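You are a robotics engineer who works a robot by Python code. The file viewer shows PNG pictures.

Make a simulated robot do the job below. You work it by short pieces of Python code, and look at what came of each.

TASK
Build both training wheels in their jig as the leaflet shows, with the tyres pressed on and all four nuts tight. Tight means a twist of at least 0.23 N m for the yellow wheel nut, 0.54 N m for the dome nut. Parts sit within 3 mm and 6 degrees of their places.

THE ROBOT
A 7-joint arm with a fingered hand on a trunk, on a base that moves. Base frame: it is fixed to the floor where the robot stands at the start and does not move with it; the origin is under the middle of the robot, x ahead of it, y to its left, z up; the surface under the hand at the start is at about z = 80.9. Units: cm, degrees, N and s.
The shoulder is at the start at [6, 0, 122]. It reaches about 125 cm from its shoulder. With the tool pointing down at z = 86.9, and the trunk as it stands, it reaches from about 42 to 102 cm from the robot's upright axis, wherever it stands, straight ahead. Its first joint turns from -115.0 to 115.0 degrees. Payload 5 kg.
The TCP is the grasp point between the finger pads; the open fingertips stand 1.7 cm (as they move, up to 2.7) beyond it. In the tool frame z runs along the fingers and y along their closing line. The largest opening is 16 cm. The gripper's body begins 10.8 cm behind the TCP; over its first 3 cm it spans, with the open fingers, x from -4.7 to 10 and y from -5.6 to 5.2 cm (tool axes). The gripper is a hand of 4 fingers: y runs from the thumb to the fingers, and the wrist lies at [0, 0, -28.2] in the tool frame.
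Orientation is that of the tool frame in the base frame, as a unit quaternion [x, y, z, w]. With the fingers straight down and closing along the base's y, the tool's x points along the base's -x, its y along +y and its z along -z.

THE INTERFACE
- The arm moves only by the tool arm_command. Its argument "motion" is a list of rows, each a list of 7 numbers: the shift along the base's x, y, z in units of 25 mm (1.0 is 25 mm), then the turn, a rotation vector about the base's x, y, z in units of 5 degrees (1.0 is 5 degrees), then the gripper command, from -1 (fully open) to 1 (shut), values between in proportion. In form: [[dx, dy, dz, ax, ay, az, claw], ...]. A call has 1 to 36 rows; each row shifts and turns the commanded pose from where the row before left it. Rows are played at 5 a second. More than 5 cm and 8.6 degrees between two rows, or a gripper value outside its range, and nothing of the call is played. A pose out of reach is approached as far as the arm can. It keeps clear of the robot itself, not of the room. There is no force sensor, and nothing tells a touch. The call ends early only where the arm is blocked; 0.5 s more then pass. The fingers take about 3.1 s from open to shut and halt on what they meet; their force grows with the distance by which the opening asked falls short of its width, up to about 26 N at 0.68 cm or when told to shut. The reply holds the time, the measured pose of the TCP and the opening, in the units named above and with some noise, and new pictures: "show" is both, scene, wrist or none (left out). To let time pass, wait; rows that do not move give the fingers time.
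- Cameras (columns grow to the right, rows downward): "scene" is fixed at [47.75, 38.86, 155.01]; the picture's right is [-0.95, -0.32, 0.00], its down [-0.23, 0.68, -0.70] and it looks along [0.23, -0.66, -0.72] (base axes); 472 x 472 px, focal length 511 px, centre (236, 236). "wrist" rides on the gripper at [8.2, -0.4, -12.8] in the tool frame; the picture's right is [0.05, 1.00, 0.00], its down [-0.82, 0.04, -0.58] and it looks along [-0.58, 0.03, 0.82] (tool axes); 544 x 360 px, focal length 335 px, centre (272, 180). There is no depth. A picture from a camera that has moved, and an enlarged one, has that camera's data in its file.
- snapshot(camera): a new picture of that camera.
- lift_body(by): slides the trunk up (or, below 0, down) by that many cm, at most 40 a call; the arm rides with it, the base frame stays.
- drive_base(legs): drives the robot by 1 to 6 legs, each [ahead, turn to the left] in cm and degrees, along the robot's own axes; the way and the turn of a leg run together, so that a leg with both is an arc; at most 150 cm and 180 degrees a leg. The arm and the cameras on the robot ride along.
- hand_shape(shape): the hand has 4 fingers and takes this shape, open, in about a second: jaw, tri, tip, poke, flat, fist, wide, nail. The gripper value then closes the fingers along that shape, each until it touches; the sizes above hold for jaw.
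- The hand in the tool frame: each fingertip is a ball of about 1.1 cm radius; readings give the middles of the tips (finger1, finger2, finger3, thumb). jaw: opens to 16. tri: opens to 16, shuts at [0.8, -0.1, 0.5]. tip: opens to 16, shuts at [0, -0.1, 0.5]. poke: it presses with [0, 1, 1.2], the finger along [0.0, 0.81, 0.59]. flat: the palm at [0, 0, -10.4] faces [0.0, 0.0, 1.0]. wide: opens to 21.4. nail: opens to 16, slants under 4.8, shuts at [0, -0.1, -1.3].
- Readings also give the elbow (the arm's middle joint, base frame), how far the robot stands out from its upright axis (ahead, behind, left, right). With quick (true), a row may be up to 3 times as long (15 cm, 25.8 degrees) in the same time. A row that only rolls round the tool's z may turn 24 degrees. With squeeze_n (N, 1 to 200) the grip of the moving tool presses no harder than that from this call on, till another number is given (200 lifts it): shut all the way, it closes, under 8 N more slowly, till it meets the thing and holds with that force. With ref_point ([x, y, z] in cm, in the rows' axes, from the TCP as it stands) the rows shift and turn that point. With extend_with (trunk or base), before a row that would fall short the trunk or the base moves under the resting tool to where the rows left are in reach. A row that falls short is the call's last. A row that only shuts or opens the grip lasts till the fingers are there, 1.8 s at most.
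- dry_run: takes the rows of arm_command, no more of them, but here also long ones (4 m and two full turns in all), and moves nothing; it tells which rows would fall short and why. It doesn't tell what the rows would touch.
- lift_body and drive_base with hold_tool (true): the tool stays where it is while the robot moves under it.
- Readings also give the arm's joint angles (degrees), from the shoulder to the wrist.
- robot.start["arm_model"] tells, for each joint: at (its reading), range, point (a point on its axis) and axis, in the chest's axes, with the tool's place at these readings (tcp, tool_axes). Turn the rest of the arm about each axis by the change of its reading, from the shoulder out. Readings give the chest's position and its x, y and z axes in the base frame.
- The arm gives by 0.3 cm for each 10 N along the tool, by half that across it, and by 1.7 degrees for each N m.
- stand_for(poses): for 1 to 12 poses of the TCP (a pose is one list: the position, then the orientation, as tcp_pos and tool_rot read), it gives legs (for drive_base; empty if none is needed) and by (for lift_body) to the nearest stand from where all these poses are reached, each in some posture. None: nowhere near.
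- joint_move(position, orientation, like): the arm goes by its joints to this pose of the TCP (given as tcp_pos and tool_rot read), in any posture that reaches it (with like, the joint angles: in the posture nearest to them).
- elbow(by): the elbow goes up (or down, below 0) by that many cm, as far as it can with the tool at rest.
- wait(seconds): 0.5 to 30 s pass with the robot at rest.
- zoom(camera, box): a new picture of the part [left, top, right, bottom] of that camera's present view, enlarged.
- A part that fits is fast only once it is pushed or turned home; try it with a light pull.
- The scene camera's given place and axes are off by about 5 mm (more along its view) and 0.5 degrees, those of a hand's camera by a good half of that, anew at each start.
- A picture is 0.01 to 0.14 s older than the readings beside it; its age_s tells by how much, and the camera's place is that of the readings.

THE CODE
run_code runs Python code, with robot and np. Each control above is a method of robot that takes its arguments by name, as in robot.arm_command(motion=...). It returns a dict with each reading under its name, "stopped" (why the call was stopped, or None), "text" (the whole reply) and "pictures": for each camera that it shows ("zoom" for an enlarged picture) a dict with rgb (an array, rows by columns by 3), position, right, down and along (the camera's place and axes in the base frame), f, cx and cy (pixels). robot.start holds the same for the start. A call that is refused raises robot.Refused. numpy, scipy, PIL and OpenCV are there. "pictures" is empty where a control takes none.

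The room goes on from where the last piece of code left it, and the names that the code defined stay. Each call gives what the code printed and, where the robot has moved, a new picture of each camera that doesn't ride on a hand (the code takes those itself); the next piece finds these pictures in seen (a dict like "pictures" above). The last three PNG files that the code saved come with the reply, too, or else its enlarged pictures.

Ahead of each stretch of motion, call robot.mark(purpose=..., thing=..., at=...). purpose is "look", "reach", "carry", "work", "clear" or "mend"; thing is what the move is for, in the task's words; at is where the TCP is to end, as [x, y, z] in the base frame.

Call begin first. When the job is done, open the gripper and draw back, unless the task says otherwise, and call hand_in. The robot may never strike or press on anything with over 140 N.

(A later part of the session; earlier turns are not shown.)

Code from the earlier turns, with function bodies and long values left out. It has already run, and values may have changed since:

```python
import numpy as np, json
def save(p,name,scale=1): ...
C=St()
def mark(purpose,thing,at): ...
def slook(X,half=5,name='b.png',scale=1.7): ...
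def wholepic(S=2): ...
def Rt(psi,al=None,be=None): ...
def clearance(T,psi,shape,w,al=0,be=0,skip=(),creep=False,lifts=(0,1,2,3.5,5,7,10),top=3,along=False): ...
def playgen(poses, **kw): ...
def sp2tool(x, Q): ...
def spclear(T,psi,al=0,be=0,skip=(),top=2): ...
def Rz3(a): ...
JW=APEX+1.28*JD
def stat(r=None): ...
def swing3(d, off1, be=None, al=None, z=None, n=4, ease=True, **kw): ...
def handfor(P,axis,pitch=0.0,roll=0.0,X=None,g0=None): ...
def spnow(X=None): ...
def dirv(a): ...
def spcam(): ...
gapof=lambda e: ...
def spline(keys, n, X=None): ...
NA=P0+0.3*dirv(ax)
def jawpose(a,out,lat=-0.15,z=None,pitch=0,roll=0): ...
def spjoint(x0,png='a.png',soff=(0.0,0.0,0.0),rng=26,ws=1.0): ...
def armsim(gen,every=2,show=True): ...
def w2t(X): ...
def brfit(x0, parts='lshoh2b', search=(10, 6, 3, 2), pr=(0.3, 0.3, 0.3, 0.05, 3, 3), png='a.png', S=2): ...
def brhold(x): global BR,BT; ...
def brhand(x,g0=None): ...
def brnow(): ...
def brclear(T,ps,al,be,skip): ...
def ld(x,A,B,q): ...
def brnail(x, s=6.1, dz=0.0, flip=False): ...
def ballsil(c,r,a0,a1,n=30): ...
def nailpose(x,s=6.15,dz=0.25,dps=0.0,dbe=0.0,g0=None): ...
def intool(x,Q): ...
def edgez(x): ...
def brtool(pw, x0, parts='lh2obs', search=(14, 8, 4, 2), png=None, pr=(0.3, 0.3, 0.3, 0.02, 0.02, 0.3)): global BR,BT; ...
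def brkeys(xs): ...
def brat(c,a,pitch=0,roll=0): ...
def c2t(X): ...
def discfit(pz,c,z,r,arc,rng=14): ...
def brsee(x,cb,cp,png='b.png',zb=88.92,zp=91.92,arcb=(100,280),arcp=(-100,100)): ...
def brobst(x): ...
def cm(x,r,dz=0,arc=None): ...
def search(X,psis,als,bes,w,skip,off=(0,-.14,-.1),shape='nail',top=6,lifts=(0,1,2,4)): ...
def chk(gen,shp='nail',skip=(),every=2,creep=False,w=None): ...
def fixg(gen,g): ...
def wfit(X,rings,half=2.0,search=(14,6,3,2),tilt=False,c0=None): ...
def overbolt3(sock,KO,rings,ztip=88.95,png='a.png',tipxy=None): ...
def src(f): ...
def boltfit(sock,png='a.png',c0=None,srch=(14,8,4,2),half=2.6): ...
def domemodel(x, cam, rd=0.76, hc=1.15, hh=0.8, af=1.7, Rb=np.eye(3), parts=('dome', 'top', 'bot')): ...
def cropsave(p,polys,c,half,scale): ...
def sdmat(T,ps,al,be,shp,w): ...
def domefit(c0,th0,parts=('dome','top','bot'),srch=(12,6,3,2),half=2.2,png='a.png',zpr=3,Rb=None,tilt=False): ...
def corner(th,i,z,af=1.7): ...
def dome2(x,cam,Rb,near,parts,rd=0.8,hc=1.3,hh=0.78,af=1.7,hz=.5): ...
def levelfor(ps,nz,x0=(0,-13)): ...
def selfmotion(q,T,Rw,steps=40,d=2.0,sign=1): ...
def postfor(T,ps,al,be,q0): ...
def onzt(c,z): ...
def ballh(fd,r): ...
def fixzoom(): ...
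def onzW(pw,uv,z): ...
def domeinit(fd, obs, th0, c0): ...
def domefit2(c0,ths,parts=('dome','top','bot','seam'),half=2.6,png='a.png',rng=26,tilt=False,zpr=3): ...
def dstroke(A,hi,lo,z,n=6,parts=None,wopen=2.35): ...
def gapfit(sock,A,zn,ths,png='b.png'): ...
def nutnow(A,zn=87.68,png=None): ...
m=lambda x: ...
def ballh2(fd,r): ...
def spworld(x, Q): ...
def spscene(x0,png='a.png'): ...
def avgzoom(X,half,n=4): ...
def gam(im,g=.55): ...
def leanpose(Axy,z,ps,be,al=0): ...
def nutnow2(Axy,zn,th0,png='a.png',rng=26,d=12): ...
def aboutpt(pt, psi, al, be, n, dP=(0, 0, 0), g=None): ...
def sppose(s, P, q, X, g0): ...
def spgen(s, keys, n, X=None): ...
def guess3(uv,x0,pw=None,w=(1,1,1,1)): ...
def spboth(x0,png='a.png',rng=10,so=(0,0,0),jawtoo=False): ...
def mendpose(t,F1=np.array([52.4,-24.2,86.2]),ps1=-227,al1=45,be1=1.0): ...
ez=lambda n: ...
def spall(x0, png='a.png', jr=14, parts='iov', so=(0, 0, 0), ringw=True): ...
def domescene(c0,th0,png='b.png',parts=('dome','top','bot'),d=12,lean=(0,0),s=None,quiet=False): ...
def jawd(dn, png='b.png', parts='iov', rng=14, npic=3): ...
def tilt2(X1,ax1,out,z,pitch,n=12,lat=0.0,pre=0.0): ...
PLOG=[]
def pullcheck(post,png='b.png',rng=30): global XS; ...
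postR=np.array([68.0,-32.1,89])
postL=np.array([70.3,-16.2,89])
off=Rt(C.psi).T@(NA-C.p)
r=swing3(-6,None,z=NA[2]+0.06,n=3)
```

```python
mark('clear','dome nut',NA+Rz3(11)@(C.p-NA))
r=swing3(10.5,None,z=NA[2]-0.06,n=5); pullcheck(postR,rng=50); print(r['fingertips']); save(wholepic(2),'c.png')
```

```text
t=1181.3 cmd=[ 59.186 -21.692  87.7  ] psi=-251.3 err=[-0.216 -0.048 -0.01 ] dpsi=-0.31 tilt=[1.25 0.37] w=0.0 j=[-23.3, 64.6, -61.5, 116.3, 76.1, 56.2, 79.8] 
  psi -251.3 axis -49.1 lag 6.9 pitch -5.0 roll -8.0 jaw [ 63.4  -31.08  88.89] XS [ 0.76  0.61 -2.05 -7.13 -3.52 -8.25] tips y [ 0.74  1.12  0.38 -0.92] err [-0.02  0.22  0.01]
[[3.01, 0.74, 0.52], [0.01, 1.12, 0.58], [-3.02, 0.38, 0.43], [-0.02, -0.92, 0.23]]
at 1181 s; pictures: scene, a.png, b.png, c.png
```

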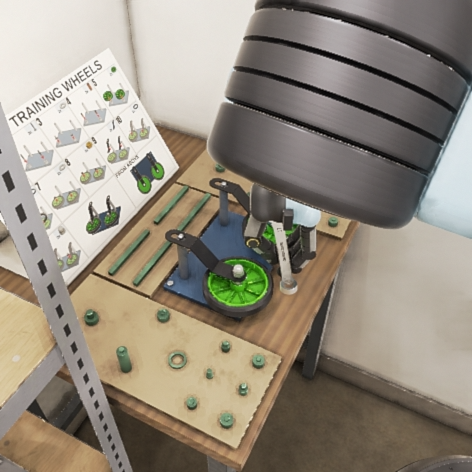

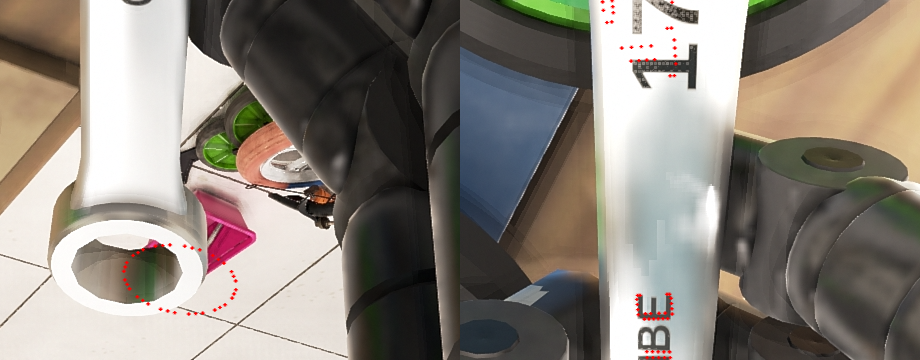

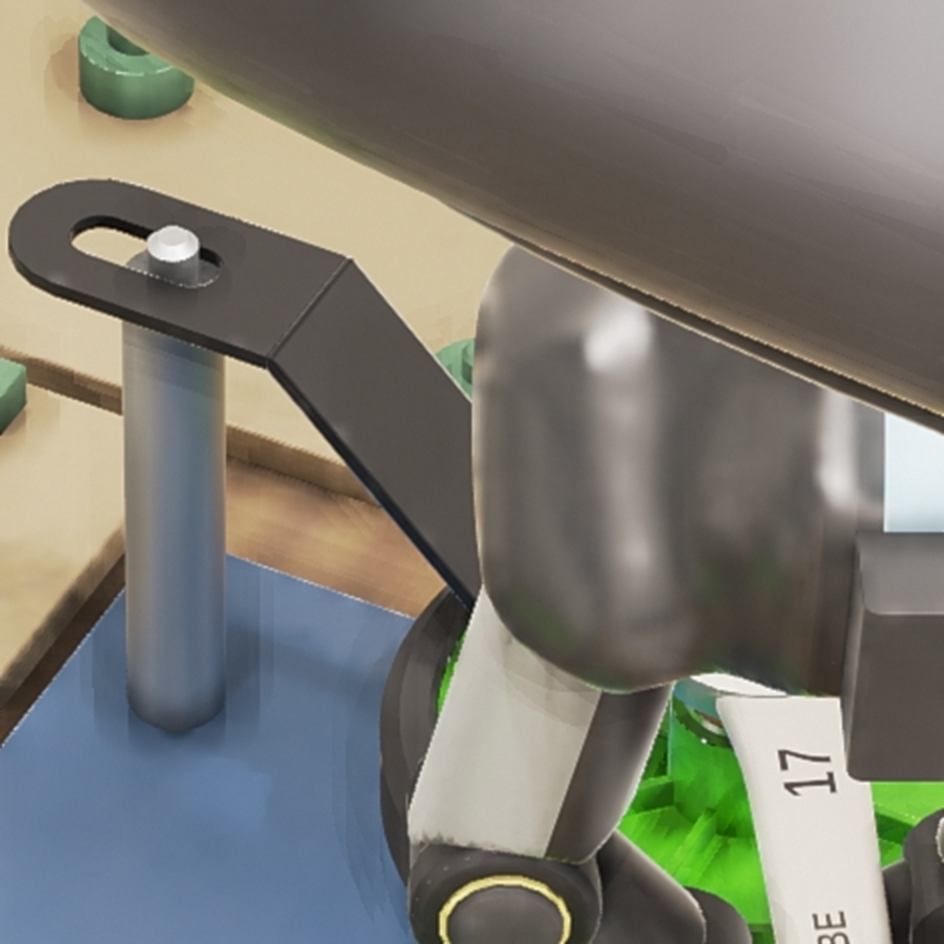

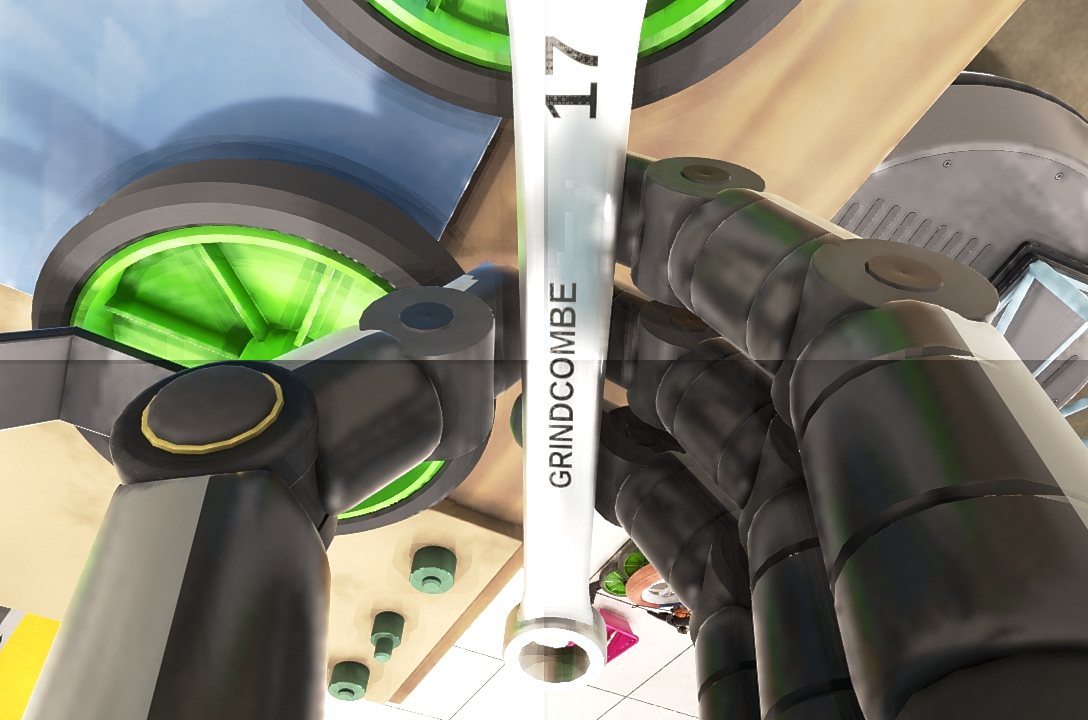

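```python
XS=spjoint([0.48,0.5,-1.52,-1.7,-4.8,-4],rng=20,png=None); print(spnow(),spcam())
def tilt3(X1,P1,q1,n=12,pw=1.0):
    P0,q0=spnow(); X0=XS.copy(); gen=[]; g0=None; wt=np.r_[.4,.75,np.ones(n-4),.7,.35]
    for t in np.cumsum(wt)/wt.sum():
        X=X0+(X1-X0)*np.array([t,t**pw,t**pw,t**pw,t**pw,t]); T,ps,al,be=handfor(P0+(P1-P0)*t,*(q0+(np.array(q1)-q0)*t),X=X,g0=g0); g0=[ps,al,be]; gen.append((T,ps,al,be,C.g))
    return gen
XF2=np.array([0.5,0.6,-1.4,-1,-4.5,-41.]); P0,q0=spnow()
gen=tilt3(XF2,P0+[0,0,.03],[q0[0]+0.3,q0[1]+1.5,0],11); res=armsim(gen)
for (T,ps,al,be,g),(q,e) in list(zip(gen,res))[::2]: print(T.round(2),round(ps),round(al),round(be,1),gapof(e),clearance(T,ps,'jaw',-0.8,al,be,lifts=(0,),top=2))
```

```text
spanner [ 0.454  0.488 -1.573 -2.162 -4.167 -3.956] rms 0.18 jaw [ 9.99 -0.26 -0.85] score 1.13
spanner [ 0.455  0.488 -1.573 -2.161 -4.163 -3.96 ] rms 0.19 jaw [ 9.991 -0.259 -0.851] score 1.13
spanner [ 0.455  0.488 -1.574 -2.161 -4.163 -3.949] rms 0.2 jaw [ 9.991 -0.259 -0.851] score 1.13
(array([ 62.64 , -31.088,  88.322]), array([-53.833,  -5.466,  -3.906])) (array([ 62.67 , -31.087,  88.336]), array([-54.089,  -5.641,  -3.812]))
  max step 0.1 cm 4.4 deg | min gap 57.3 min elbow z 142 end j [ -6.  60. -49. 132. 120.  73.  32.] min|j6| 54
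[ 59.23 -21.67  87.71] -251 2 -1.3 69.9 [(0.48, 'wheelR', 'outer'), (0.82, 'wheelL', 'thumb')]
[ 59.43 -21.6   87.79] -252 10 -1.3 67.5 [(0.47, 'wheelR', 'outer'), (0.85, 'wheelL', 'thumb')]
[ 59.63 -21.53  87.91] -252 18 -1.2 64.7 [(0.5, 'wheelR', 'outer'), (0.75, 'wheelL', 'outer')]
[ 59.8  -21.47  88.07] -252 27 -1.2 61.9 [(0.58, 'wheelR', 'outer'), (0.64, 'wheelL', 'outer')]
[ 59.93 -21.43  88.26] -253 36 -1.3 59.0 [(0.66, 'wheelL', 'outer'), (0.7, 'wheelR', 'outer')]
[ 59.98 -21.41  88.36] -253 41 -1.3 57.3 [(0.7, 'wheelL', 'outer'), (0.78, 'wheelR', 'outer')]
at 1181 s; pictures: 5931_zoom.png, 5933_zoom.png
```

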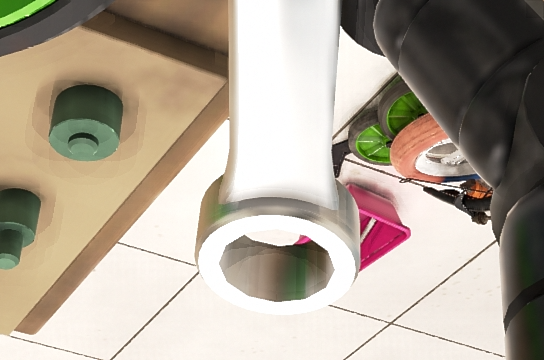

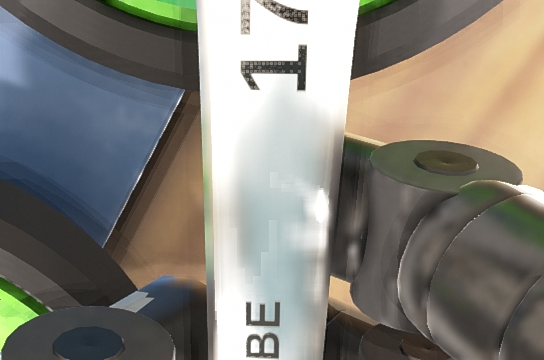

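```python
mark('clear','dome nut',gen[-1][0]-2.2*dirv(-54)); r=playgen(gen); stat(); print(r['fingertips'])
save(wholepic(2),'c.png'); XS=spjoint(XF2,rng=44); print(spnow(),spcam()); slook([61,-27,88],9,'b.png',2)
```

```text
t=1184.0 cmd=[ 59.978 -21.41   88.36 ] psi=-253.0 err=[-0.028  0.04   0.08 ] dpsi=0.26 tilt=[ 12.34 -35.24] w=0.0 j=[-6.0, 59.3, -48.6, 131.7, 119.8, 72.9, 31.6] 
  elbow [50.33, 1.61, 145.05] wall gap 57.4 chest [0.06, 0.14, 122.0] out [63.0, 31.0, 35.0, 35.0]
[[3.01, 0.74, 0.52], [0.01, 1.12, 0.58], [-3.02, 0.38, 0.43], [-0.02, -0.92, 0.23]]
spanner [  0.539   0.841  -1.397  -0.218  -3.787 -42.698] rms 0.22 jaw [10.085  0.52  -0.502] score 1.11
spanner [  0.536   0.844  -1.387  -0.203  -3.839 -42.693] rms 0.19 jaw [10.081  0.525 -0.483] score 1.1
spanner [  0.538   0.843  -1.393  -0.207  -3.816 -42.725] rms 0.22 jaw [10.083  0.524 -0.492] score 1.09
(array([ 62.315, -31.245,  88.185]), array([-54.593,  -3.939,  -1.714])) (array([ 62.513, -31.087,  88.296]), array([-54.303,  -4.106,  -1.801]))
at 1184 s; pictures: scene, c.png, a.png, b.png
```

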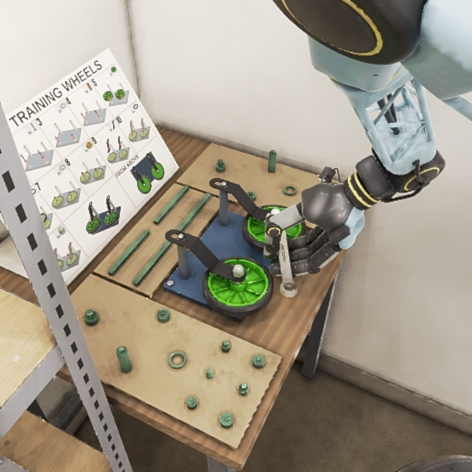

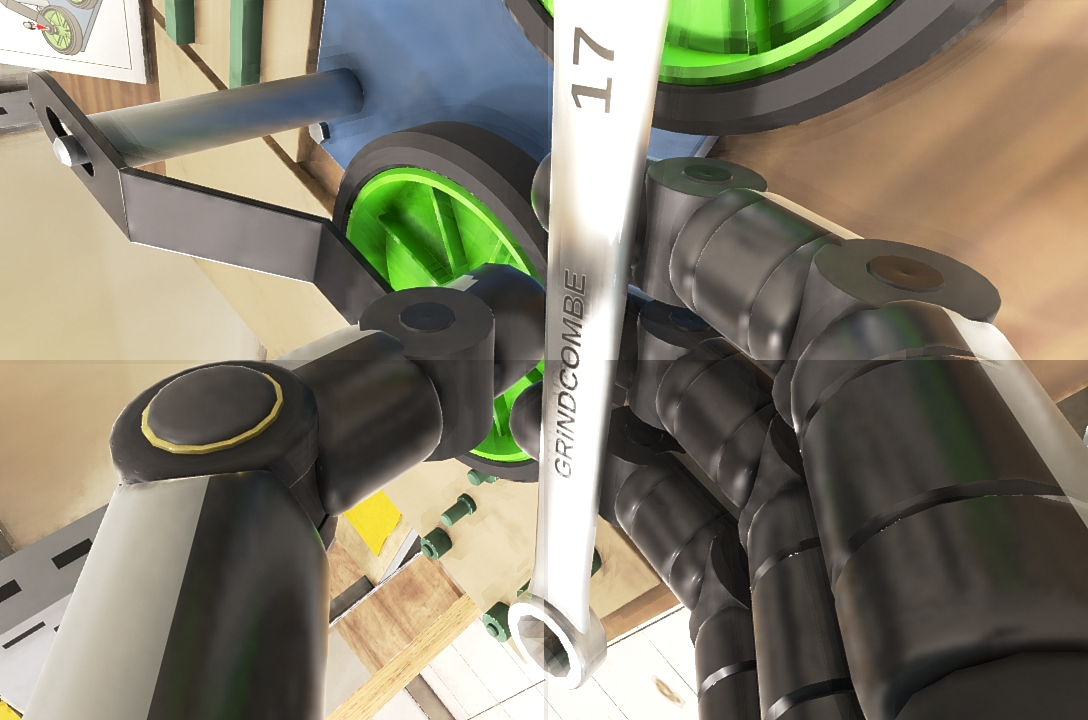

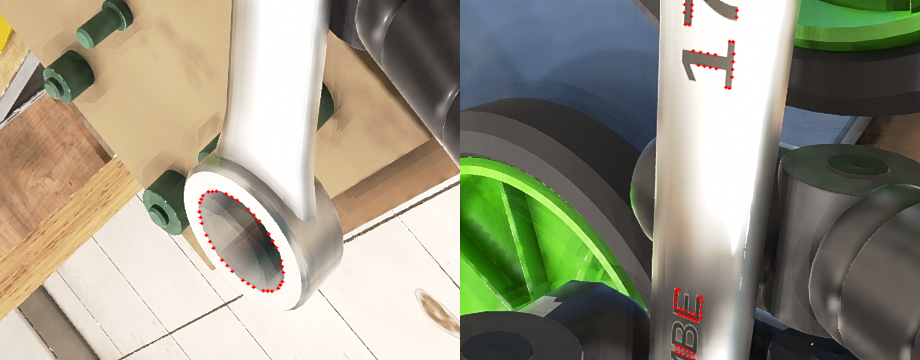

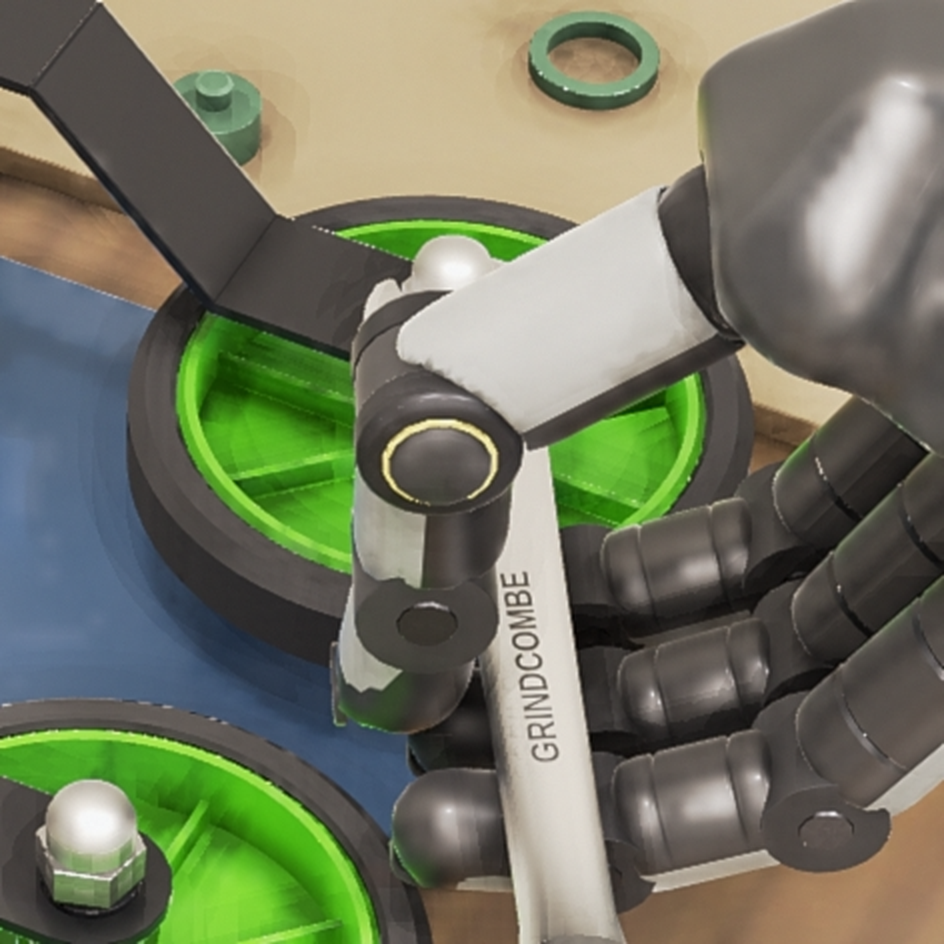

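```python
p0=C.p.copy(); d=-dirv(-54.4); a=(C.psi,C.al,C.be,C.g)
gen=[(p0+d*o+[0,0,dz],*a) for o,dz in ((.1,.02),(.35,.06),(.75,.12),(1.25,.2),(1.75,.28),(2.1,.35),(2.25,.38))]
print(min(clearance(T,C.psi,'jaw',-0.8,C.al,C.be,lifts=(0,),top=1)[0] for T,*_ in gen))
r=playgen(gen); print(r['fingertips']); XS=spjoint(XS+[.2,0,0,0,0,0],rng=44); print(spnow(),spcam()); slook([64,-28,88],10,'b.png',2)
```

```text
(0.73, 'wheelL', 'outer')
t=1185.7 cmd=[ 58.669 -19.581  88.74 ] psi=-253.0 err=[-0.039 -0.029  0.03 ] dpsi=0.26 tilt=[ 12.34 -35.24] w=0.0 j=[-7.6, 58.7, -48.5, 134.6, 121.1, 73.3, 30.2] 
[[3.01, 0.74, 0.52], [0.01, 1.12, 0.58], [-3.02, 0.38, 0.43], [-0.02, -0.92, 0.23]]
spanner [  1.19    0.863  -1.364  -0.25   -3.908 -40.481] rms 0.23 jaw [10.734  0.526 -0.46 ] score 1.04
spanner [  1.192   0.863  -1.366  -0.249  -3.901 -40.479] rms 0.22 jaw [10.736  0.526 -0.463] score 1.02
spanner [  1.193   0.874  -1.378  -0.171  -3.829 -40.4  ] rms 0.24 jaw [10.739  0.551 -0.487] score 1.0
(array([ 61.222, -30.028,  88.515]), array([-54.489,  -4.01 ,   0.508])) (array([ 61.372, -29.835,  88.638]), array([-54.227,  -4.14 ,   0.282]))
at 1186 s; pictures: scene, a.png, b.png
```

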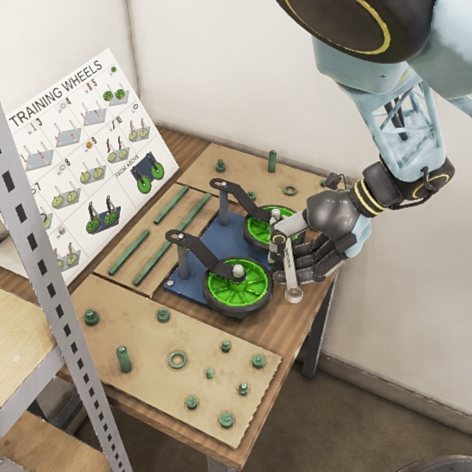

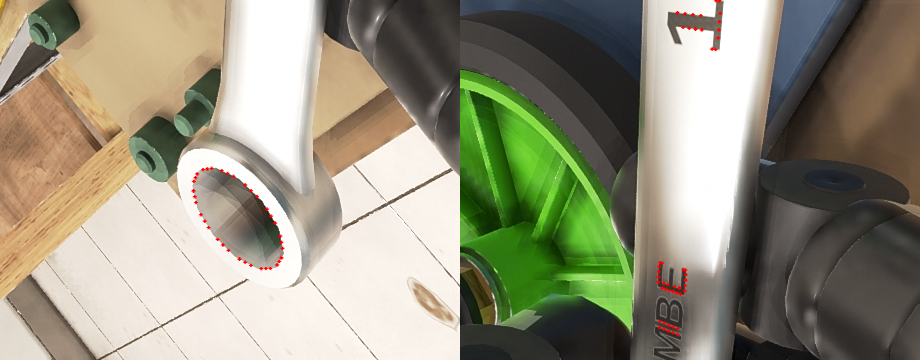

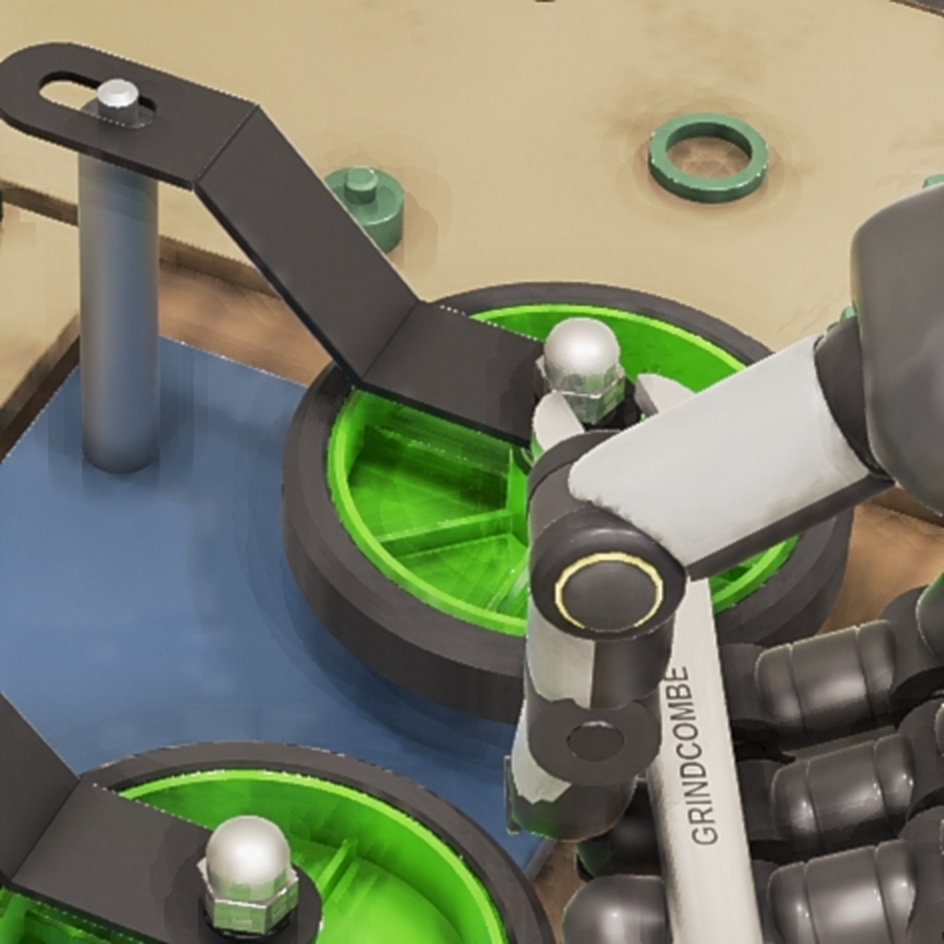

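```python
NA[:]=[64.85,-15.66,88.22]; aL=8.3; P0,q0=spnow()
keys=[(P0,q0),(np.array([60.0,-27.8,89.0]),[-46,-3.5,1]),(np.array([59.9,-22.5,89.1]),[-22,-2.5,1]),(np.array([61.2,-17.3,88.6]),[3,-2,.5]),jawpose(aL,2.35,0,88.25,-2,0)]
gen=spline(keys,20); res=armsim(gen)
for (T,ps,al,be,g),(q,e) in list(zip(gen,res))[1::2]: print(T.round(1),round(ps),round(al),round(be),gapof(e),clearance(T,ps,'jaw',-0.8,al,be,lifts=(0,),top=2),spclear(T,ps,al,be,top=1),(T+Rt(ps,al,be)@sp2tool(XS,JW)[0]).round(1))
ok=min(clearance(T,ps,'jaw',-0.8,al,be,lifts=(0,),top=1)[0][0] for T,ps,al,be,g in gen)>0.6 and min(gapof(e) for q,e in res)>20
if ok:
    mark('carry','spanner',gen[-1][0]); r=playgen(gen); stat(); print(r['fingertips'])
    XS=spjoint(XS,rng=30,png=None); print(spnow()); dL_=domescene([64.98,-15.5,87.78],38,None); dd,da,Pc,qc=jawd(dL_,rng=24)
    dR2=domescene([62.72,-31.40,87.78],36,'c.png')
```

```text
max step 0.9 cm 5.0 deg | min gap 56.8 min elbow z 141 end j [ -7.  65. -53. 121.  82.  87.  -3.] min|j6| 74
[ 58.  -19.2  88.8] -251 41 -1 58.2 [(1.63, 'wheelL', 'mid'), (3.16, 'wheelR', 'outer')] [(0.04, 'dR', 'sp12')] [ 60.9 -29.5  88.6]
[ 56.8 -18.3  89. ] -247 41 -1 57.9 [(2.33, 'wheelL', 'mid'), (4.35, 'wheelR', 'outer')] [(0.99, 'bkR', 'sp12')] [ 60.4 -28.5  88.9]
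[ 55.2 -17.3  89.1] -240 41 -1 57.4 [(2.88, 'wheelL', 'outer'), (5.91, 'wheelR', 'outer')] [(2.11, 'bkR', 'sp12')] [ 60.  -26.9  89. ]
[ 53.8 -16.1  89.1] -231 41 0 57.0 [(3.24, 'wheelL', 'outer'), (7.06, 'bkL', 'outer')] [(2.78, 'wheelR', 'sp12')] [ 59.9 -24.9  89.1]
[ 52.3 -15.2  89.1] -221 41 0 56.8 [(3.82, 'wheelL', 'outer'), (7.9, 'bkL', 'outer')] [(2.9, 'wheelL', 'sp12')] [ 59.9 -22.8  89.1]
[ 51.6 -14.5  88.8] -211 41 0 56.9 [(4.01, 'wheelL', 'outer'), (8.33, 'bkL', 'outer')] [(2.65, 'wheelL', 'sp12')] [ 60.3 -20.7  88.9]
[ 51.2 -14.1  88.6] -202 41 1 57.2 [(4.05, 'wheelL', 'outer'), (8.08, 'wheelR', 'outer')] [(2.03, 'bkL', 'sp12')] [ 60.8 -18.8  88.7]
[ 51.1 -13.8  88.4] -195 41 1 57.7 [(3.9, 'wheelL', 'outer'), (7.62, 'wheelR', 'outer')] [(1.08, 'bkL', 'sp12')] [ 61.3 -17.3  88.6]
[ 51.7 -13.6  88.2] -191 41 1 58.3 [(3.24, 'wheelL', 'outer'), (7.07, 'wheelR', 'outer')] [(0.58, 'bkL', 'sp12')] [ 62.1 -16.4  88.4]
[ 52.1 -13.5  88.1] -189 40 1 58.5 [(2.89, 'wheelL', 'outer'), (6.81, 'wheelR', 'outer')] [(0.15, 'dL', 'sp12')] [ 62.5 -16.   88.2]
t=1190.1 cmd=[ 52.064 -13.497  88.089] psi=-189.4 err=[0.066 0.067 0.061] dpsi=0.13 tilt=[36.57 -6.75] w=0.0 j=[-7.4, 65.3, -53.3, 121.6, 82.3, 87.4, -3.4] 
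  elbow [52.4, 2.84, 140.66] wall gap 58.9 chest [0.15, 0.02, 122.14] out [60.9, 31.0, 35.0, 37.7]
[[3.01, 0.74, 0.52], [0.01, 1.12, 0.58], [-3.02, 0.38, 0.43], [-0.02, -0.92, 0.23]]
spanner [  1.245   0.921  -1.327   1.212  -3.546 -40.121] rms 0.17 jaw [10.8    0.827 -0.485] score 1.07
spanner [  1.244   0.92   -1.326   1.206  -3.555 -40.227] rms 0.2 jaw [10.799  0.825 -0.482] score 1.06
spanner [  1.243   0.92   -1.323   1.198  -3.577 -40.252] rms 0.19 jaw [10.798  0.824 -0.474] score 1.06
(array([ 62.55 , -16.252,  88.075]), array([ 6.955, -2.673,  0.4  ]))
  dome [ 64.95 -15.48  38.33] flats 38.3 rms 0.21
  cam jaw [ 62.58 -15.88  88.21] [ 7.3 -2.8  0.4] scene jaw [ 62.71 -15.84   7.79] 0.06 | nut (along, left) [2.27 0.05] angle 0.5
  dome [ 62.68 -31.36  37.81] flats 37.8 rms 0.23
at 1190 s; pictures: scene, b.png, c.png
```

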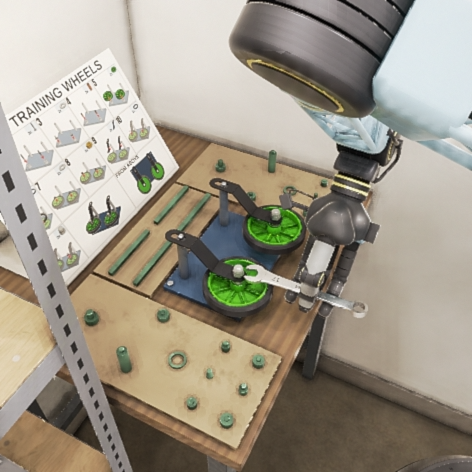

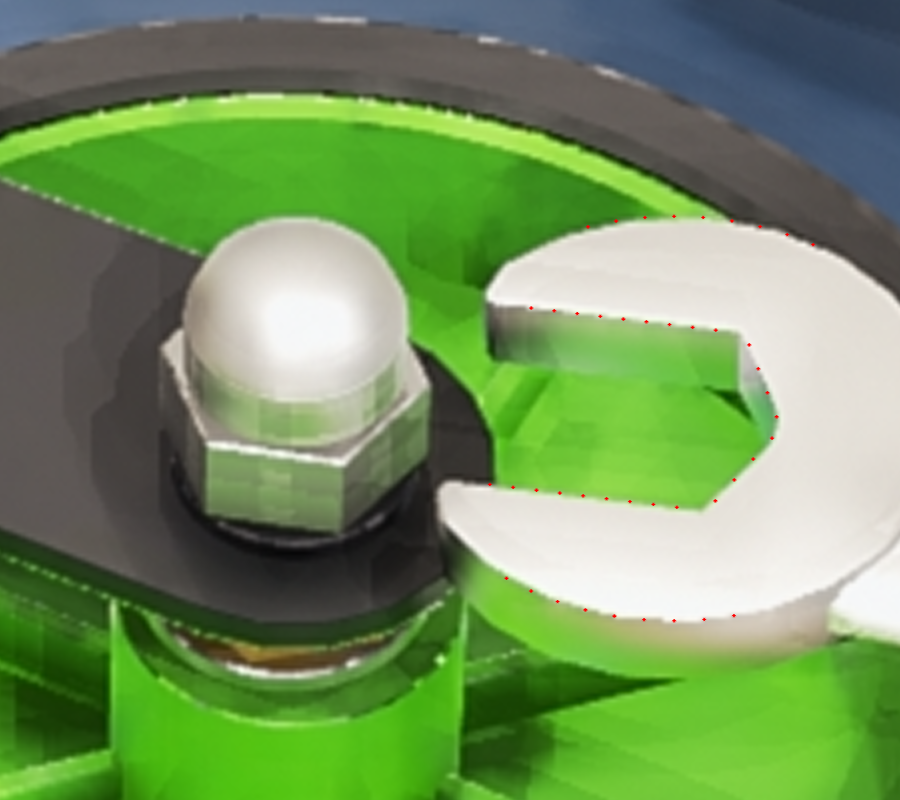

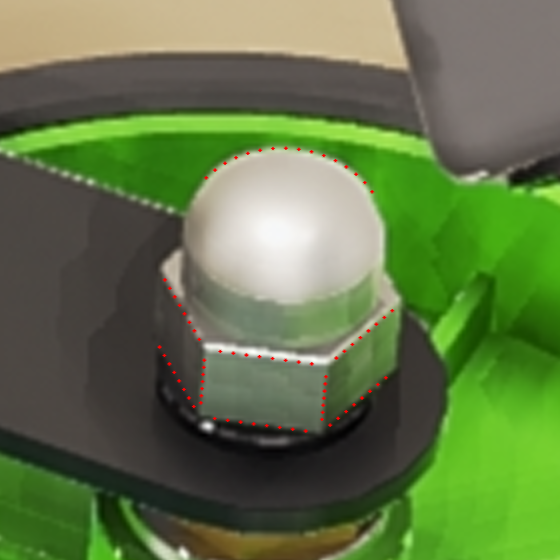

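```python
P0,q0=spnow(); d=dirv(8.3); l=dirv(98.3); ax=q0[0]+0.6
gen=[]; g0=None
for o,f_ in ((.12,.25),(.35,.7),(.58,1),(.8,1),(1.1,1),(1.5,1),(1.9,1),(2.17,1),(2.3,1)):
    T,ps,al,be=handfor(P0+d*o+(l*0.14+[0,0,.07])*f_,q0[0]+(ax-q0[0])*f_,q0[1],q0[2],g0=g0); g0=[ps,al,be]; gen.append((T,ps,al,be,C.g))
print(clearance(gen[-1][0],ps,'jaw',-0.8,al,be,lifts=(0,),top=2))
mark('work','dome nut',gen[-1][0]); r=playgen(gen); print(r['fingertips'])
XS=spjoint(XS,rng=36,png=None); print(spnow()); dd,da,Pc,qc=jawd(dL_,rng=24)
```

```text
[(1.1, 'wheelL', 'outer'), (5.43, 'bkL', 'outer')]
t=1192.3 cmd=[ 54.291 -13.136  88.159] psi=-188.8 err=[-0.031  0.186  0.111] dpsi=0.03 tilt=[36.6  -6.37] w=0.0 j=[-8.2, 65.1, -53.0, 119.1, 82.3, 87.5, -0.6] 
[[3.01, 0.74, 0.52], [0.01, 1.12, 0.58], [-3.02, 0.38, 0.43], [-0.02, -0.92, 0.23]]
spanner [  1.138   0.946  -1.376   0.564  -3.891 -40.28 ] rms 0.18 jaw [10.686  0.744 -0.476] score 1.1
spanner [  1.139   0.946  -1.377   0.559  -3.892 -40.302] rms 0.18 jaw [10.687  0.743 -0.476] score 1.1
spanner [  1.139   0.947  -1.377   0.56   -3.894 -40.324] rms 0.16 jaw [10.686  0.744 -0.476] score 1.09
(array([ 64.705, -15.696,  88.19 ]), array([ 8.272, -2.515,  0.231]))
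  cam jaw [ 64.64 -15.32  88.35] [ 8.5 -2.6  0.2] scene jaw [ 64.84 -15.34   4.17] 0.22 | nut (along, left) [ 0.1  -0.15] angle 4.2
at 1192 s; pictures: scene, b.png
```

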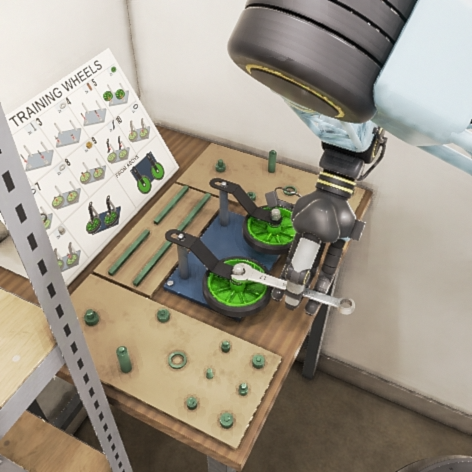

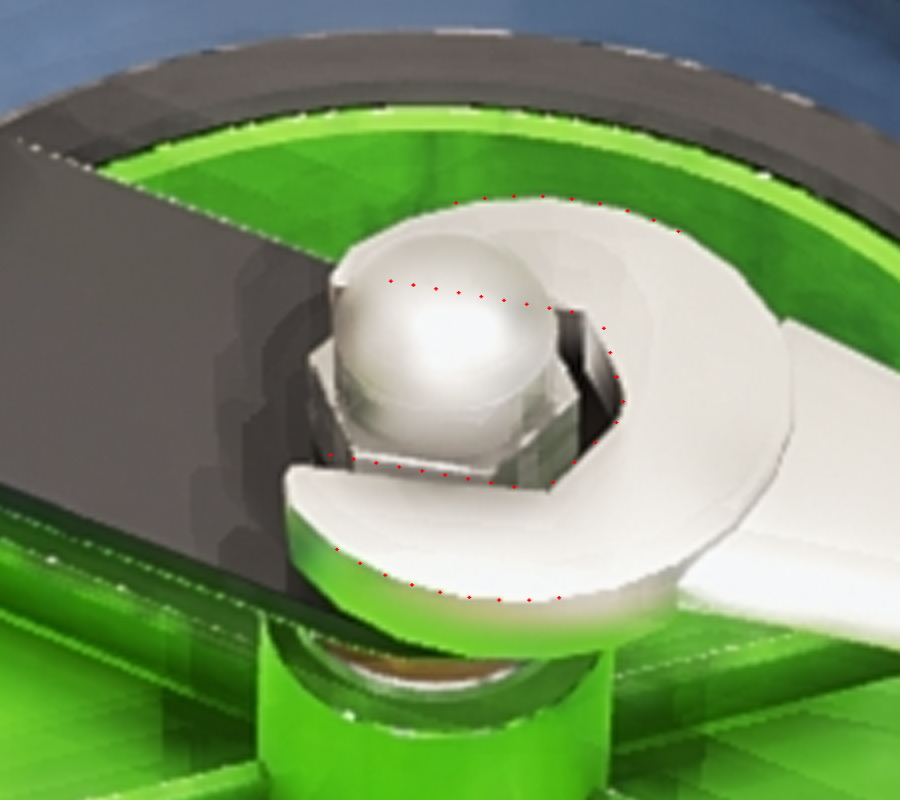

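```python
XV3=np.array([1.1,0.46,-1.52,-1.2,-4.6,-3.]); P0,q0=spnow()
gen=tilt3(XV3,np.array([64.74,-15.52,88.26]),[q0[0]-1.2,-3.8,-3],12,pw=1.6); res=armsim(gen)
print(min(clearance(T,ps,'jaw',-0.8,al,be,lifts=(0,),top=1)[0] for T,ps,al,be,g in gen),gen[-1])
mark('work','dome nut',gen[-1][0]); r=playgen(gen); stat(); XS=XV3.copy(); pullcheck(postL); print(spnow())
NA[:]=[64.9,-15.55,88.26]; off=Rt(C.psi).T@(NA-C.p)
for ps in np.arange(C.psi-10,C.psi-61,-10): T=NA-Rt(ps)@off; print(round(ps),T.round(2),clearance(T,ps,'jaw',-0.4,C.al,C.be,lifts=(0,),top=3))
```

```text
max step 0.1 cm 4.0 deg | min gap 60.0 min elbow z 139 end j [-37.  68. -67. 128.  86.  59.  14.] min|j6| 59
(0.76, 'wheelL', 'outer') (array([ 54.232, -13.904,  87.38 ]), np.float64(-189.42835766532139), np.float64(0.01675393591877541), np.float64(0.7998245467858383), 0.98125)
t=1195.2 cmd=[ 54.232 -13.904  87.38 ] psi=-189.4 err=[0.068 0.024 0.08 ] dpsi=0.25 tilt=[-0.05 -0.57] w=0.0 j=[-37.0, 68.0, -66.9, 127.6, 85.7, 58.8, 14.2] 
  elbow [46.15, 25.12, 139.33] wall gap 80.1 chest [-0.04, 0.08, 122.08] out [64.7, 31.0, 35.0, 35.0]
  psi -189.4 axis 7.1 lag 1.2 pitch -3.9 roll -4.0 jaw [ 64.69 -15.3   88.39] XS [ 1.09  0.47 -1.5  -0.94 -4.53 -4.1 ] tips y [ 0.74  1.12  0.38 -0.92] err [ 0.06 -0.03 -0.08]
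(array([ 64.725, -15.567,  88.246]), array([ 6.813, -3.726, -4.101]))
-199 [ 54.68 -12.08  87.38] [(0.79, 'wheelL', 'outer'), (5.5, 'bkL', 'outer'), (5.79, 'dL', 'outer')]
-209 [ 55.44 -10.35  87.38] [(0.77, 'wheelL', 'outer'), (5.28, 'bkL', 'outer'), (5.5, 'pgL2', 'thumb')]
-219 [56.48 -8.79 87.38] [(0.75, 'wheelL', 'outer'), (4.43, 'pgL2', 'thumb'), (5.04, 'bkL', 'outer')]
-229 [57.79 -7.43 87.38] [(0.73, 'wheelL', 'outer'), (3.81, 'pgL2', 'outer'), (4.85, 'pgL1', 'thumb')]
-239 [59.3  -6.32 87.38] [(0.72, 'wheelL', 'outer'), (3.36, 'pgL2', 'outer'), (3.63, 'pgL1', 'thumb')]
-249 [60.99 -5.49 87.38] [(0.7, 'wheelL', 'outer'), (2.91, 'pgL1', 'thumb'), (3.43, 'pgL2', 'outer')]
at 1195 s; pictures: scene, a.png, b.png
```

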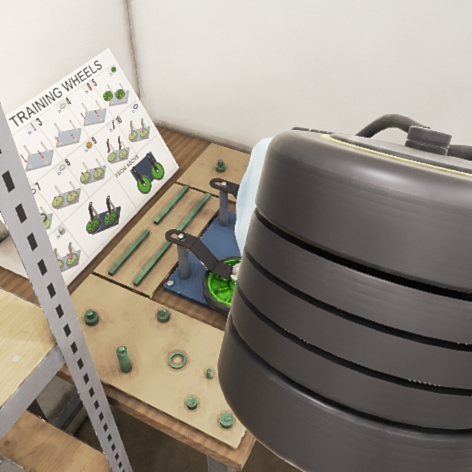

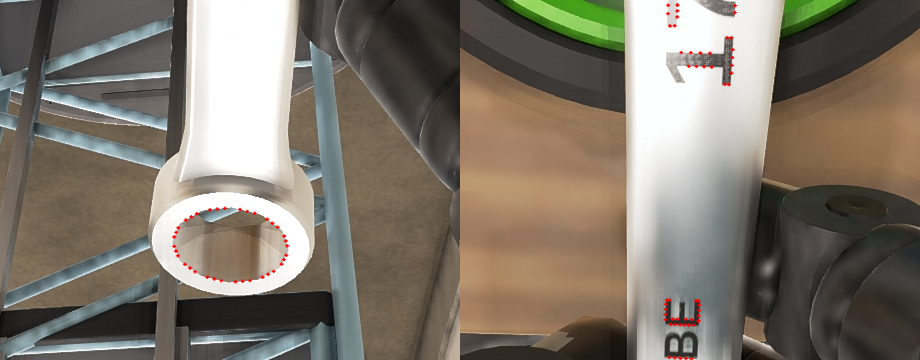

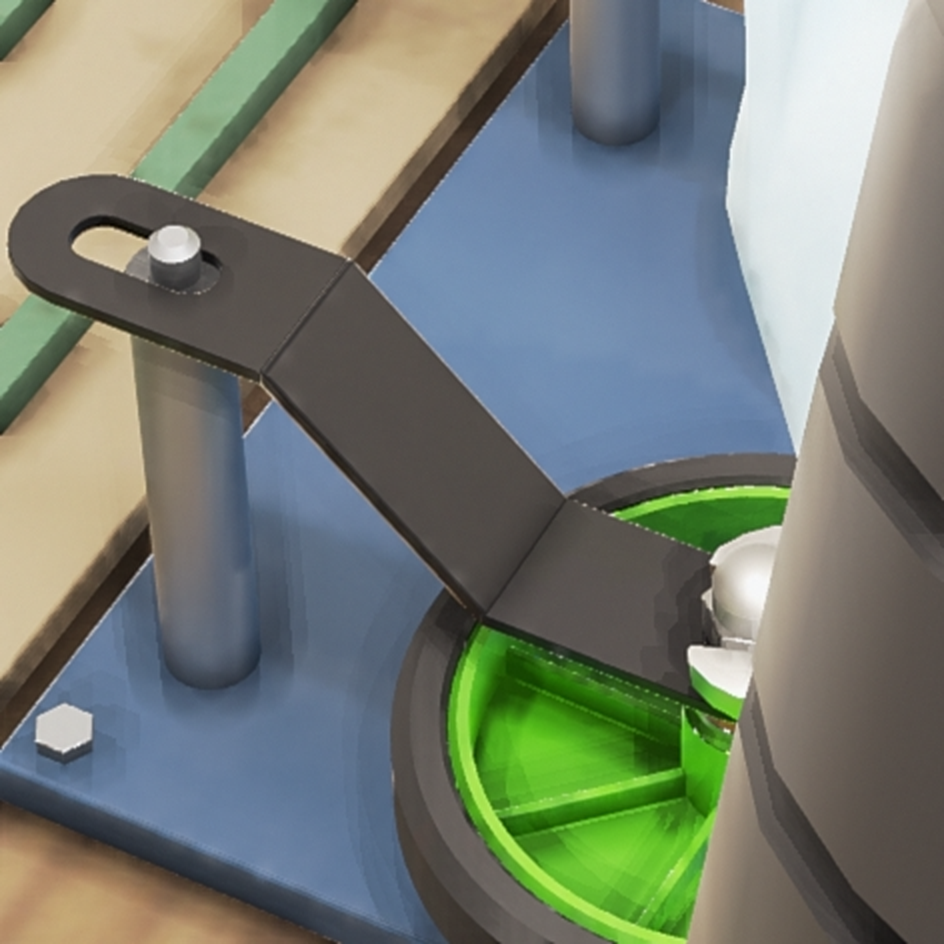

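```python
gs=[(NA-Rt(ps)@off,ps,C.al,C.be,C.g) for ps in np.arange(C.psi-5,C.psi-51,-5)]; res=armsim(gs); print([e.round(0).tolist() for q,e in res][1::2])
mark('work','dome nut',gs[7][0]); XS0=XS.copy()
r=swing3(-16,None,n=6); XS=XS+[0,.3,-.2,-2.7,-.6,0]; pullcheck(postL,rng=44); stat(); save(wholepic(2),'c.png')
```

```text
max step 0.9 cm 5.0 deg | min gap 80.8 min elbow z 137 end j [-45.  70. -68. 122.  84.  60.  78.] min|j6| 59
[[45.0, 27.0, 139.0], [44.0, 28.0, 139.0], [43.0, 29.0, 138.0], [43.0, 30.0, 138.0], [42.0, 31.0, 137.0]]
t=1196.6 cmd=[ 55.099 -11.027  87.38 ] psi=-205.4 err=[-0.059 -0.053  0.08 ] dpsi=0.13 tilt=[-0.26 -0.65] w=0.0 j=[-40.6, 67.9, -67.0, 127.5, 85.4, 58.4, 34.2] 
  psi -205.4 axis -6.1 lag 4.0 pitch -5.3 roll -3.8 jaw [ 64.78 -15.21  88.27] XS [ 1.11  0.74 -1.66 -3.88 -5.96 -3.68] tips y [ 0.74  1.12  0.63 -0.92] err [-0.03  0.07 -0.08]
  elbow [44.21, 27.41, 139.01] wall gap 82.1 chest [0.06, -0.02, 121.85] out [65.1, 31.0, 36.8, 35.0]
at 1197 s; pictures: scene, a.png, b.png, c.png
```

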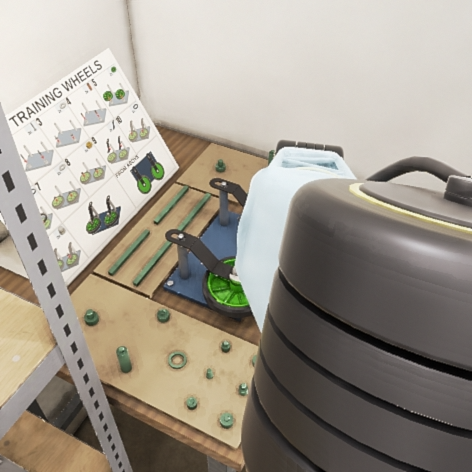

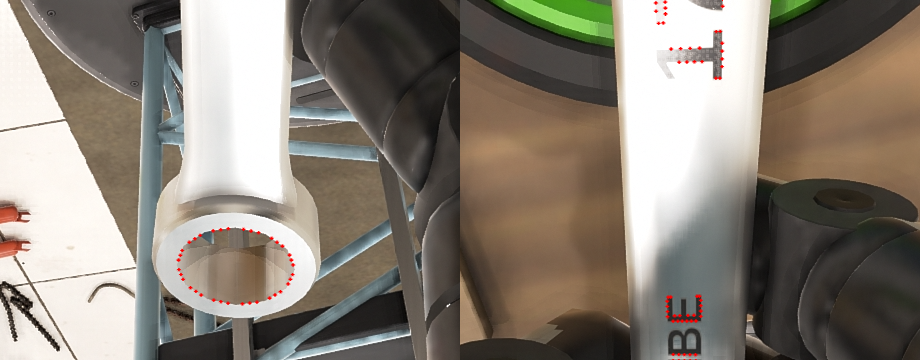

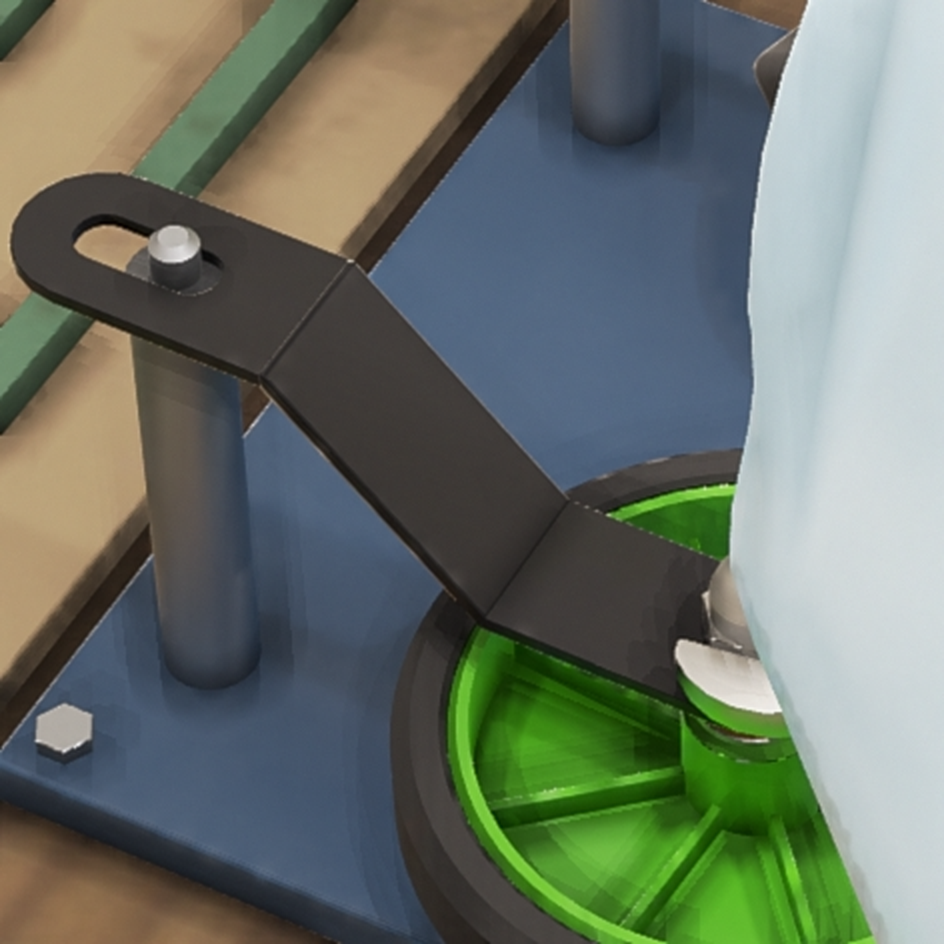

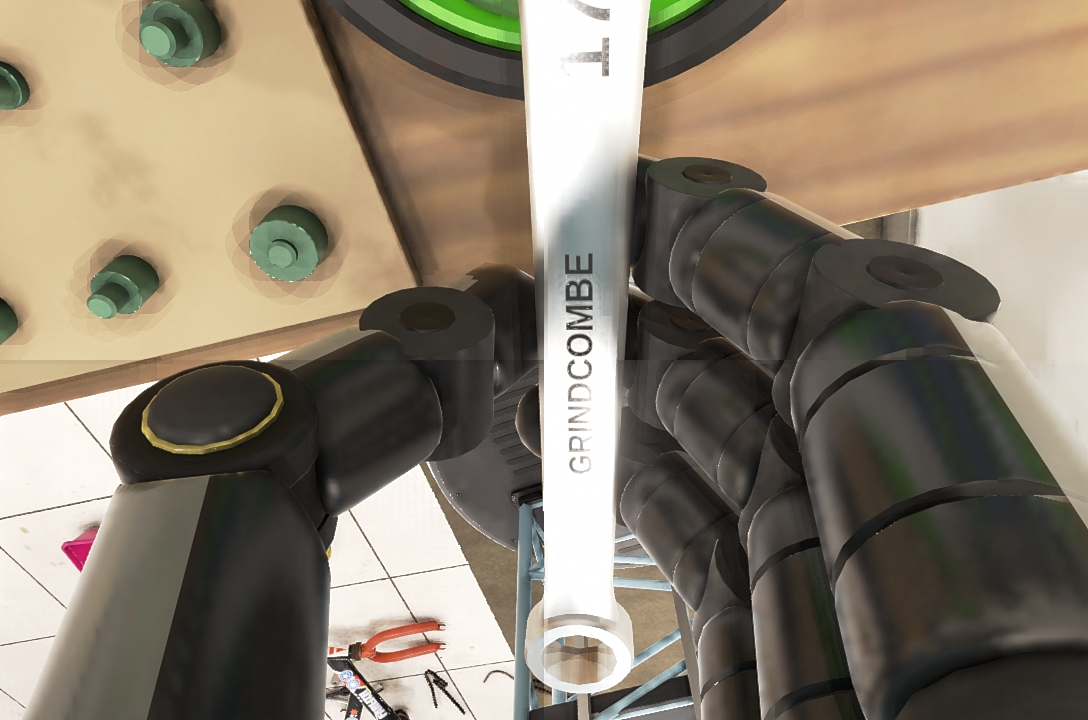

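```python
r=swing3(-15,None,n=6); XS=XS+[0.08,.32,-.18,-2.5,-.9,0]; pullcheck(postL,rng=44); stat(); save(wholepic(2),'c.png')
```

```text
t=1198.2 cmd=[56.604 -8.645 87.38 ] psi=-220.4 err=[-0.134 -0.225  0.01 ] dpsi=0.44 tilt=[-0.27 -0.75] w=0.0 j=[-43.0, 69.0, -67.0, 126.2, 85.9, 59.2, 52.1] 
  psi -220.4 axis -18.3 lag 6.9 pitch -6.3 roll -3.8 jaw [ 64.88 -15.17  88.25] XS [ 1.16  1.07 -1.86 -6.39 -6.95 -3.99] tips y [ 0.74  1.12  0.9  -0.92] err [ 0.04  0.26 -0.01]
  elbow [42.9, 29.24, 138.78] wall gap 83.7 chest [0.05, -0.08, 122.42] out [65.3, 31.0, 38.5, 35.0]
at 1198 s; pictures: scene, a.png, b.png, c.png
```

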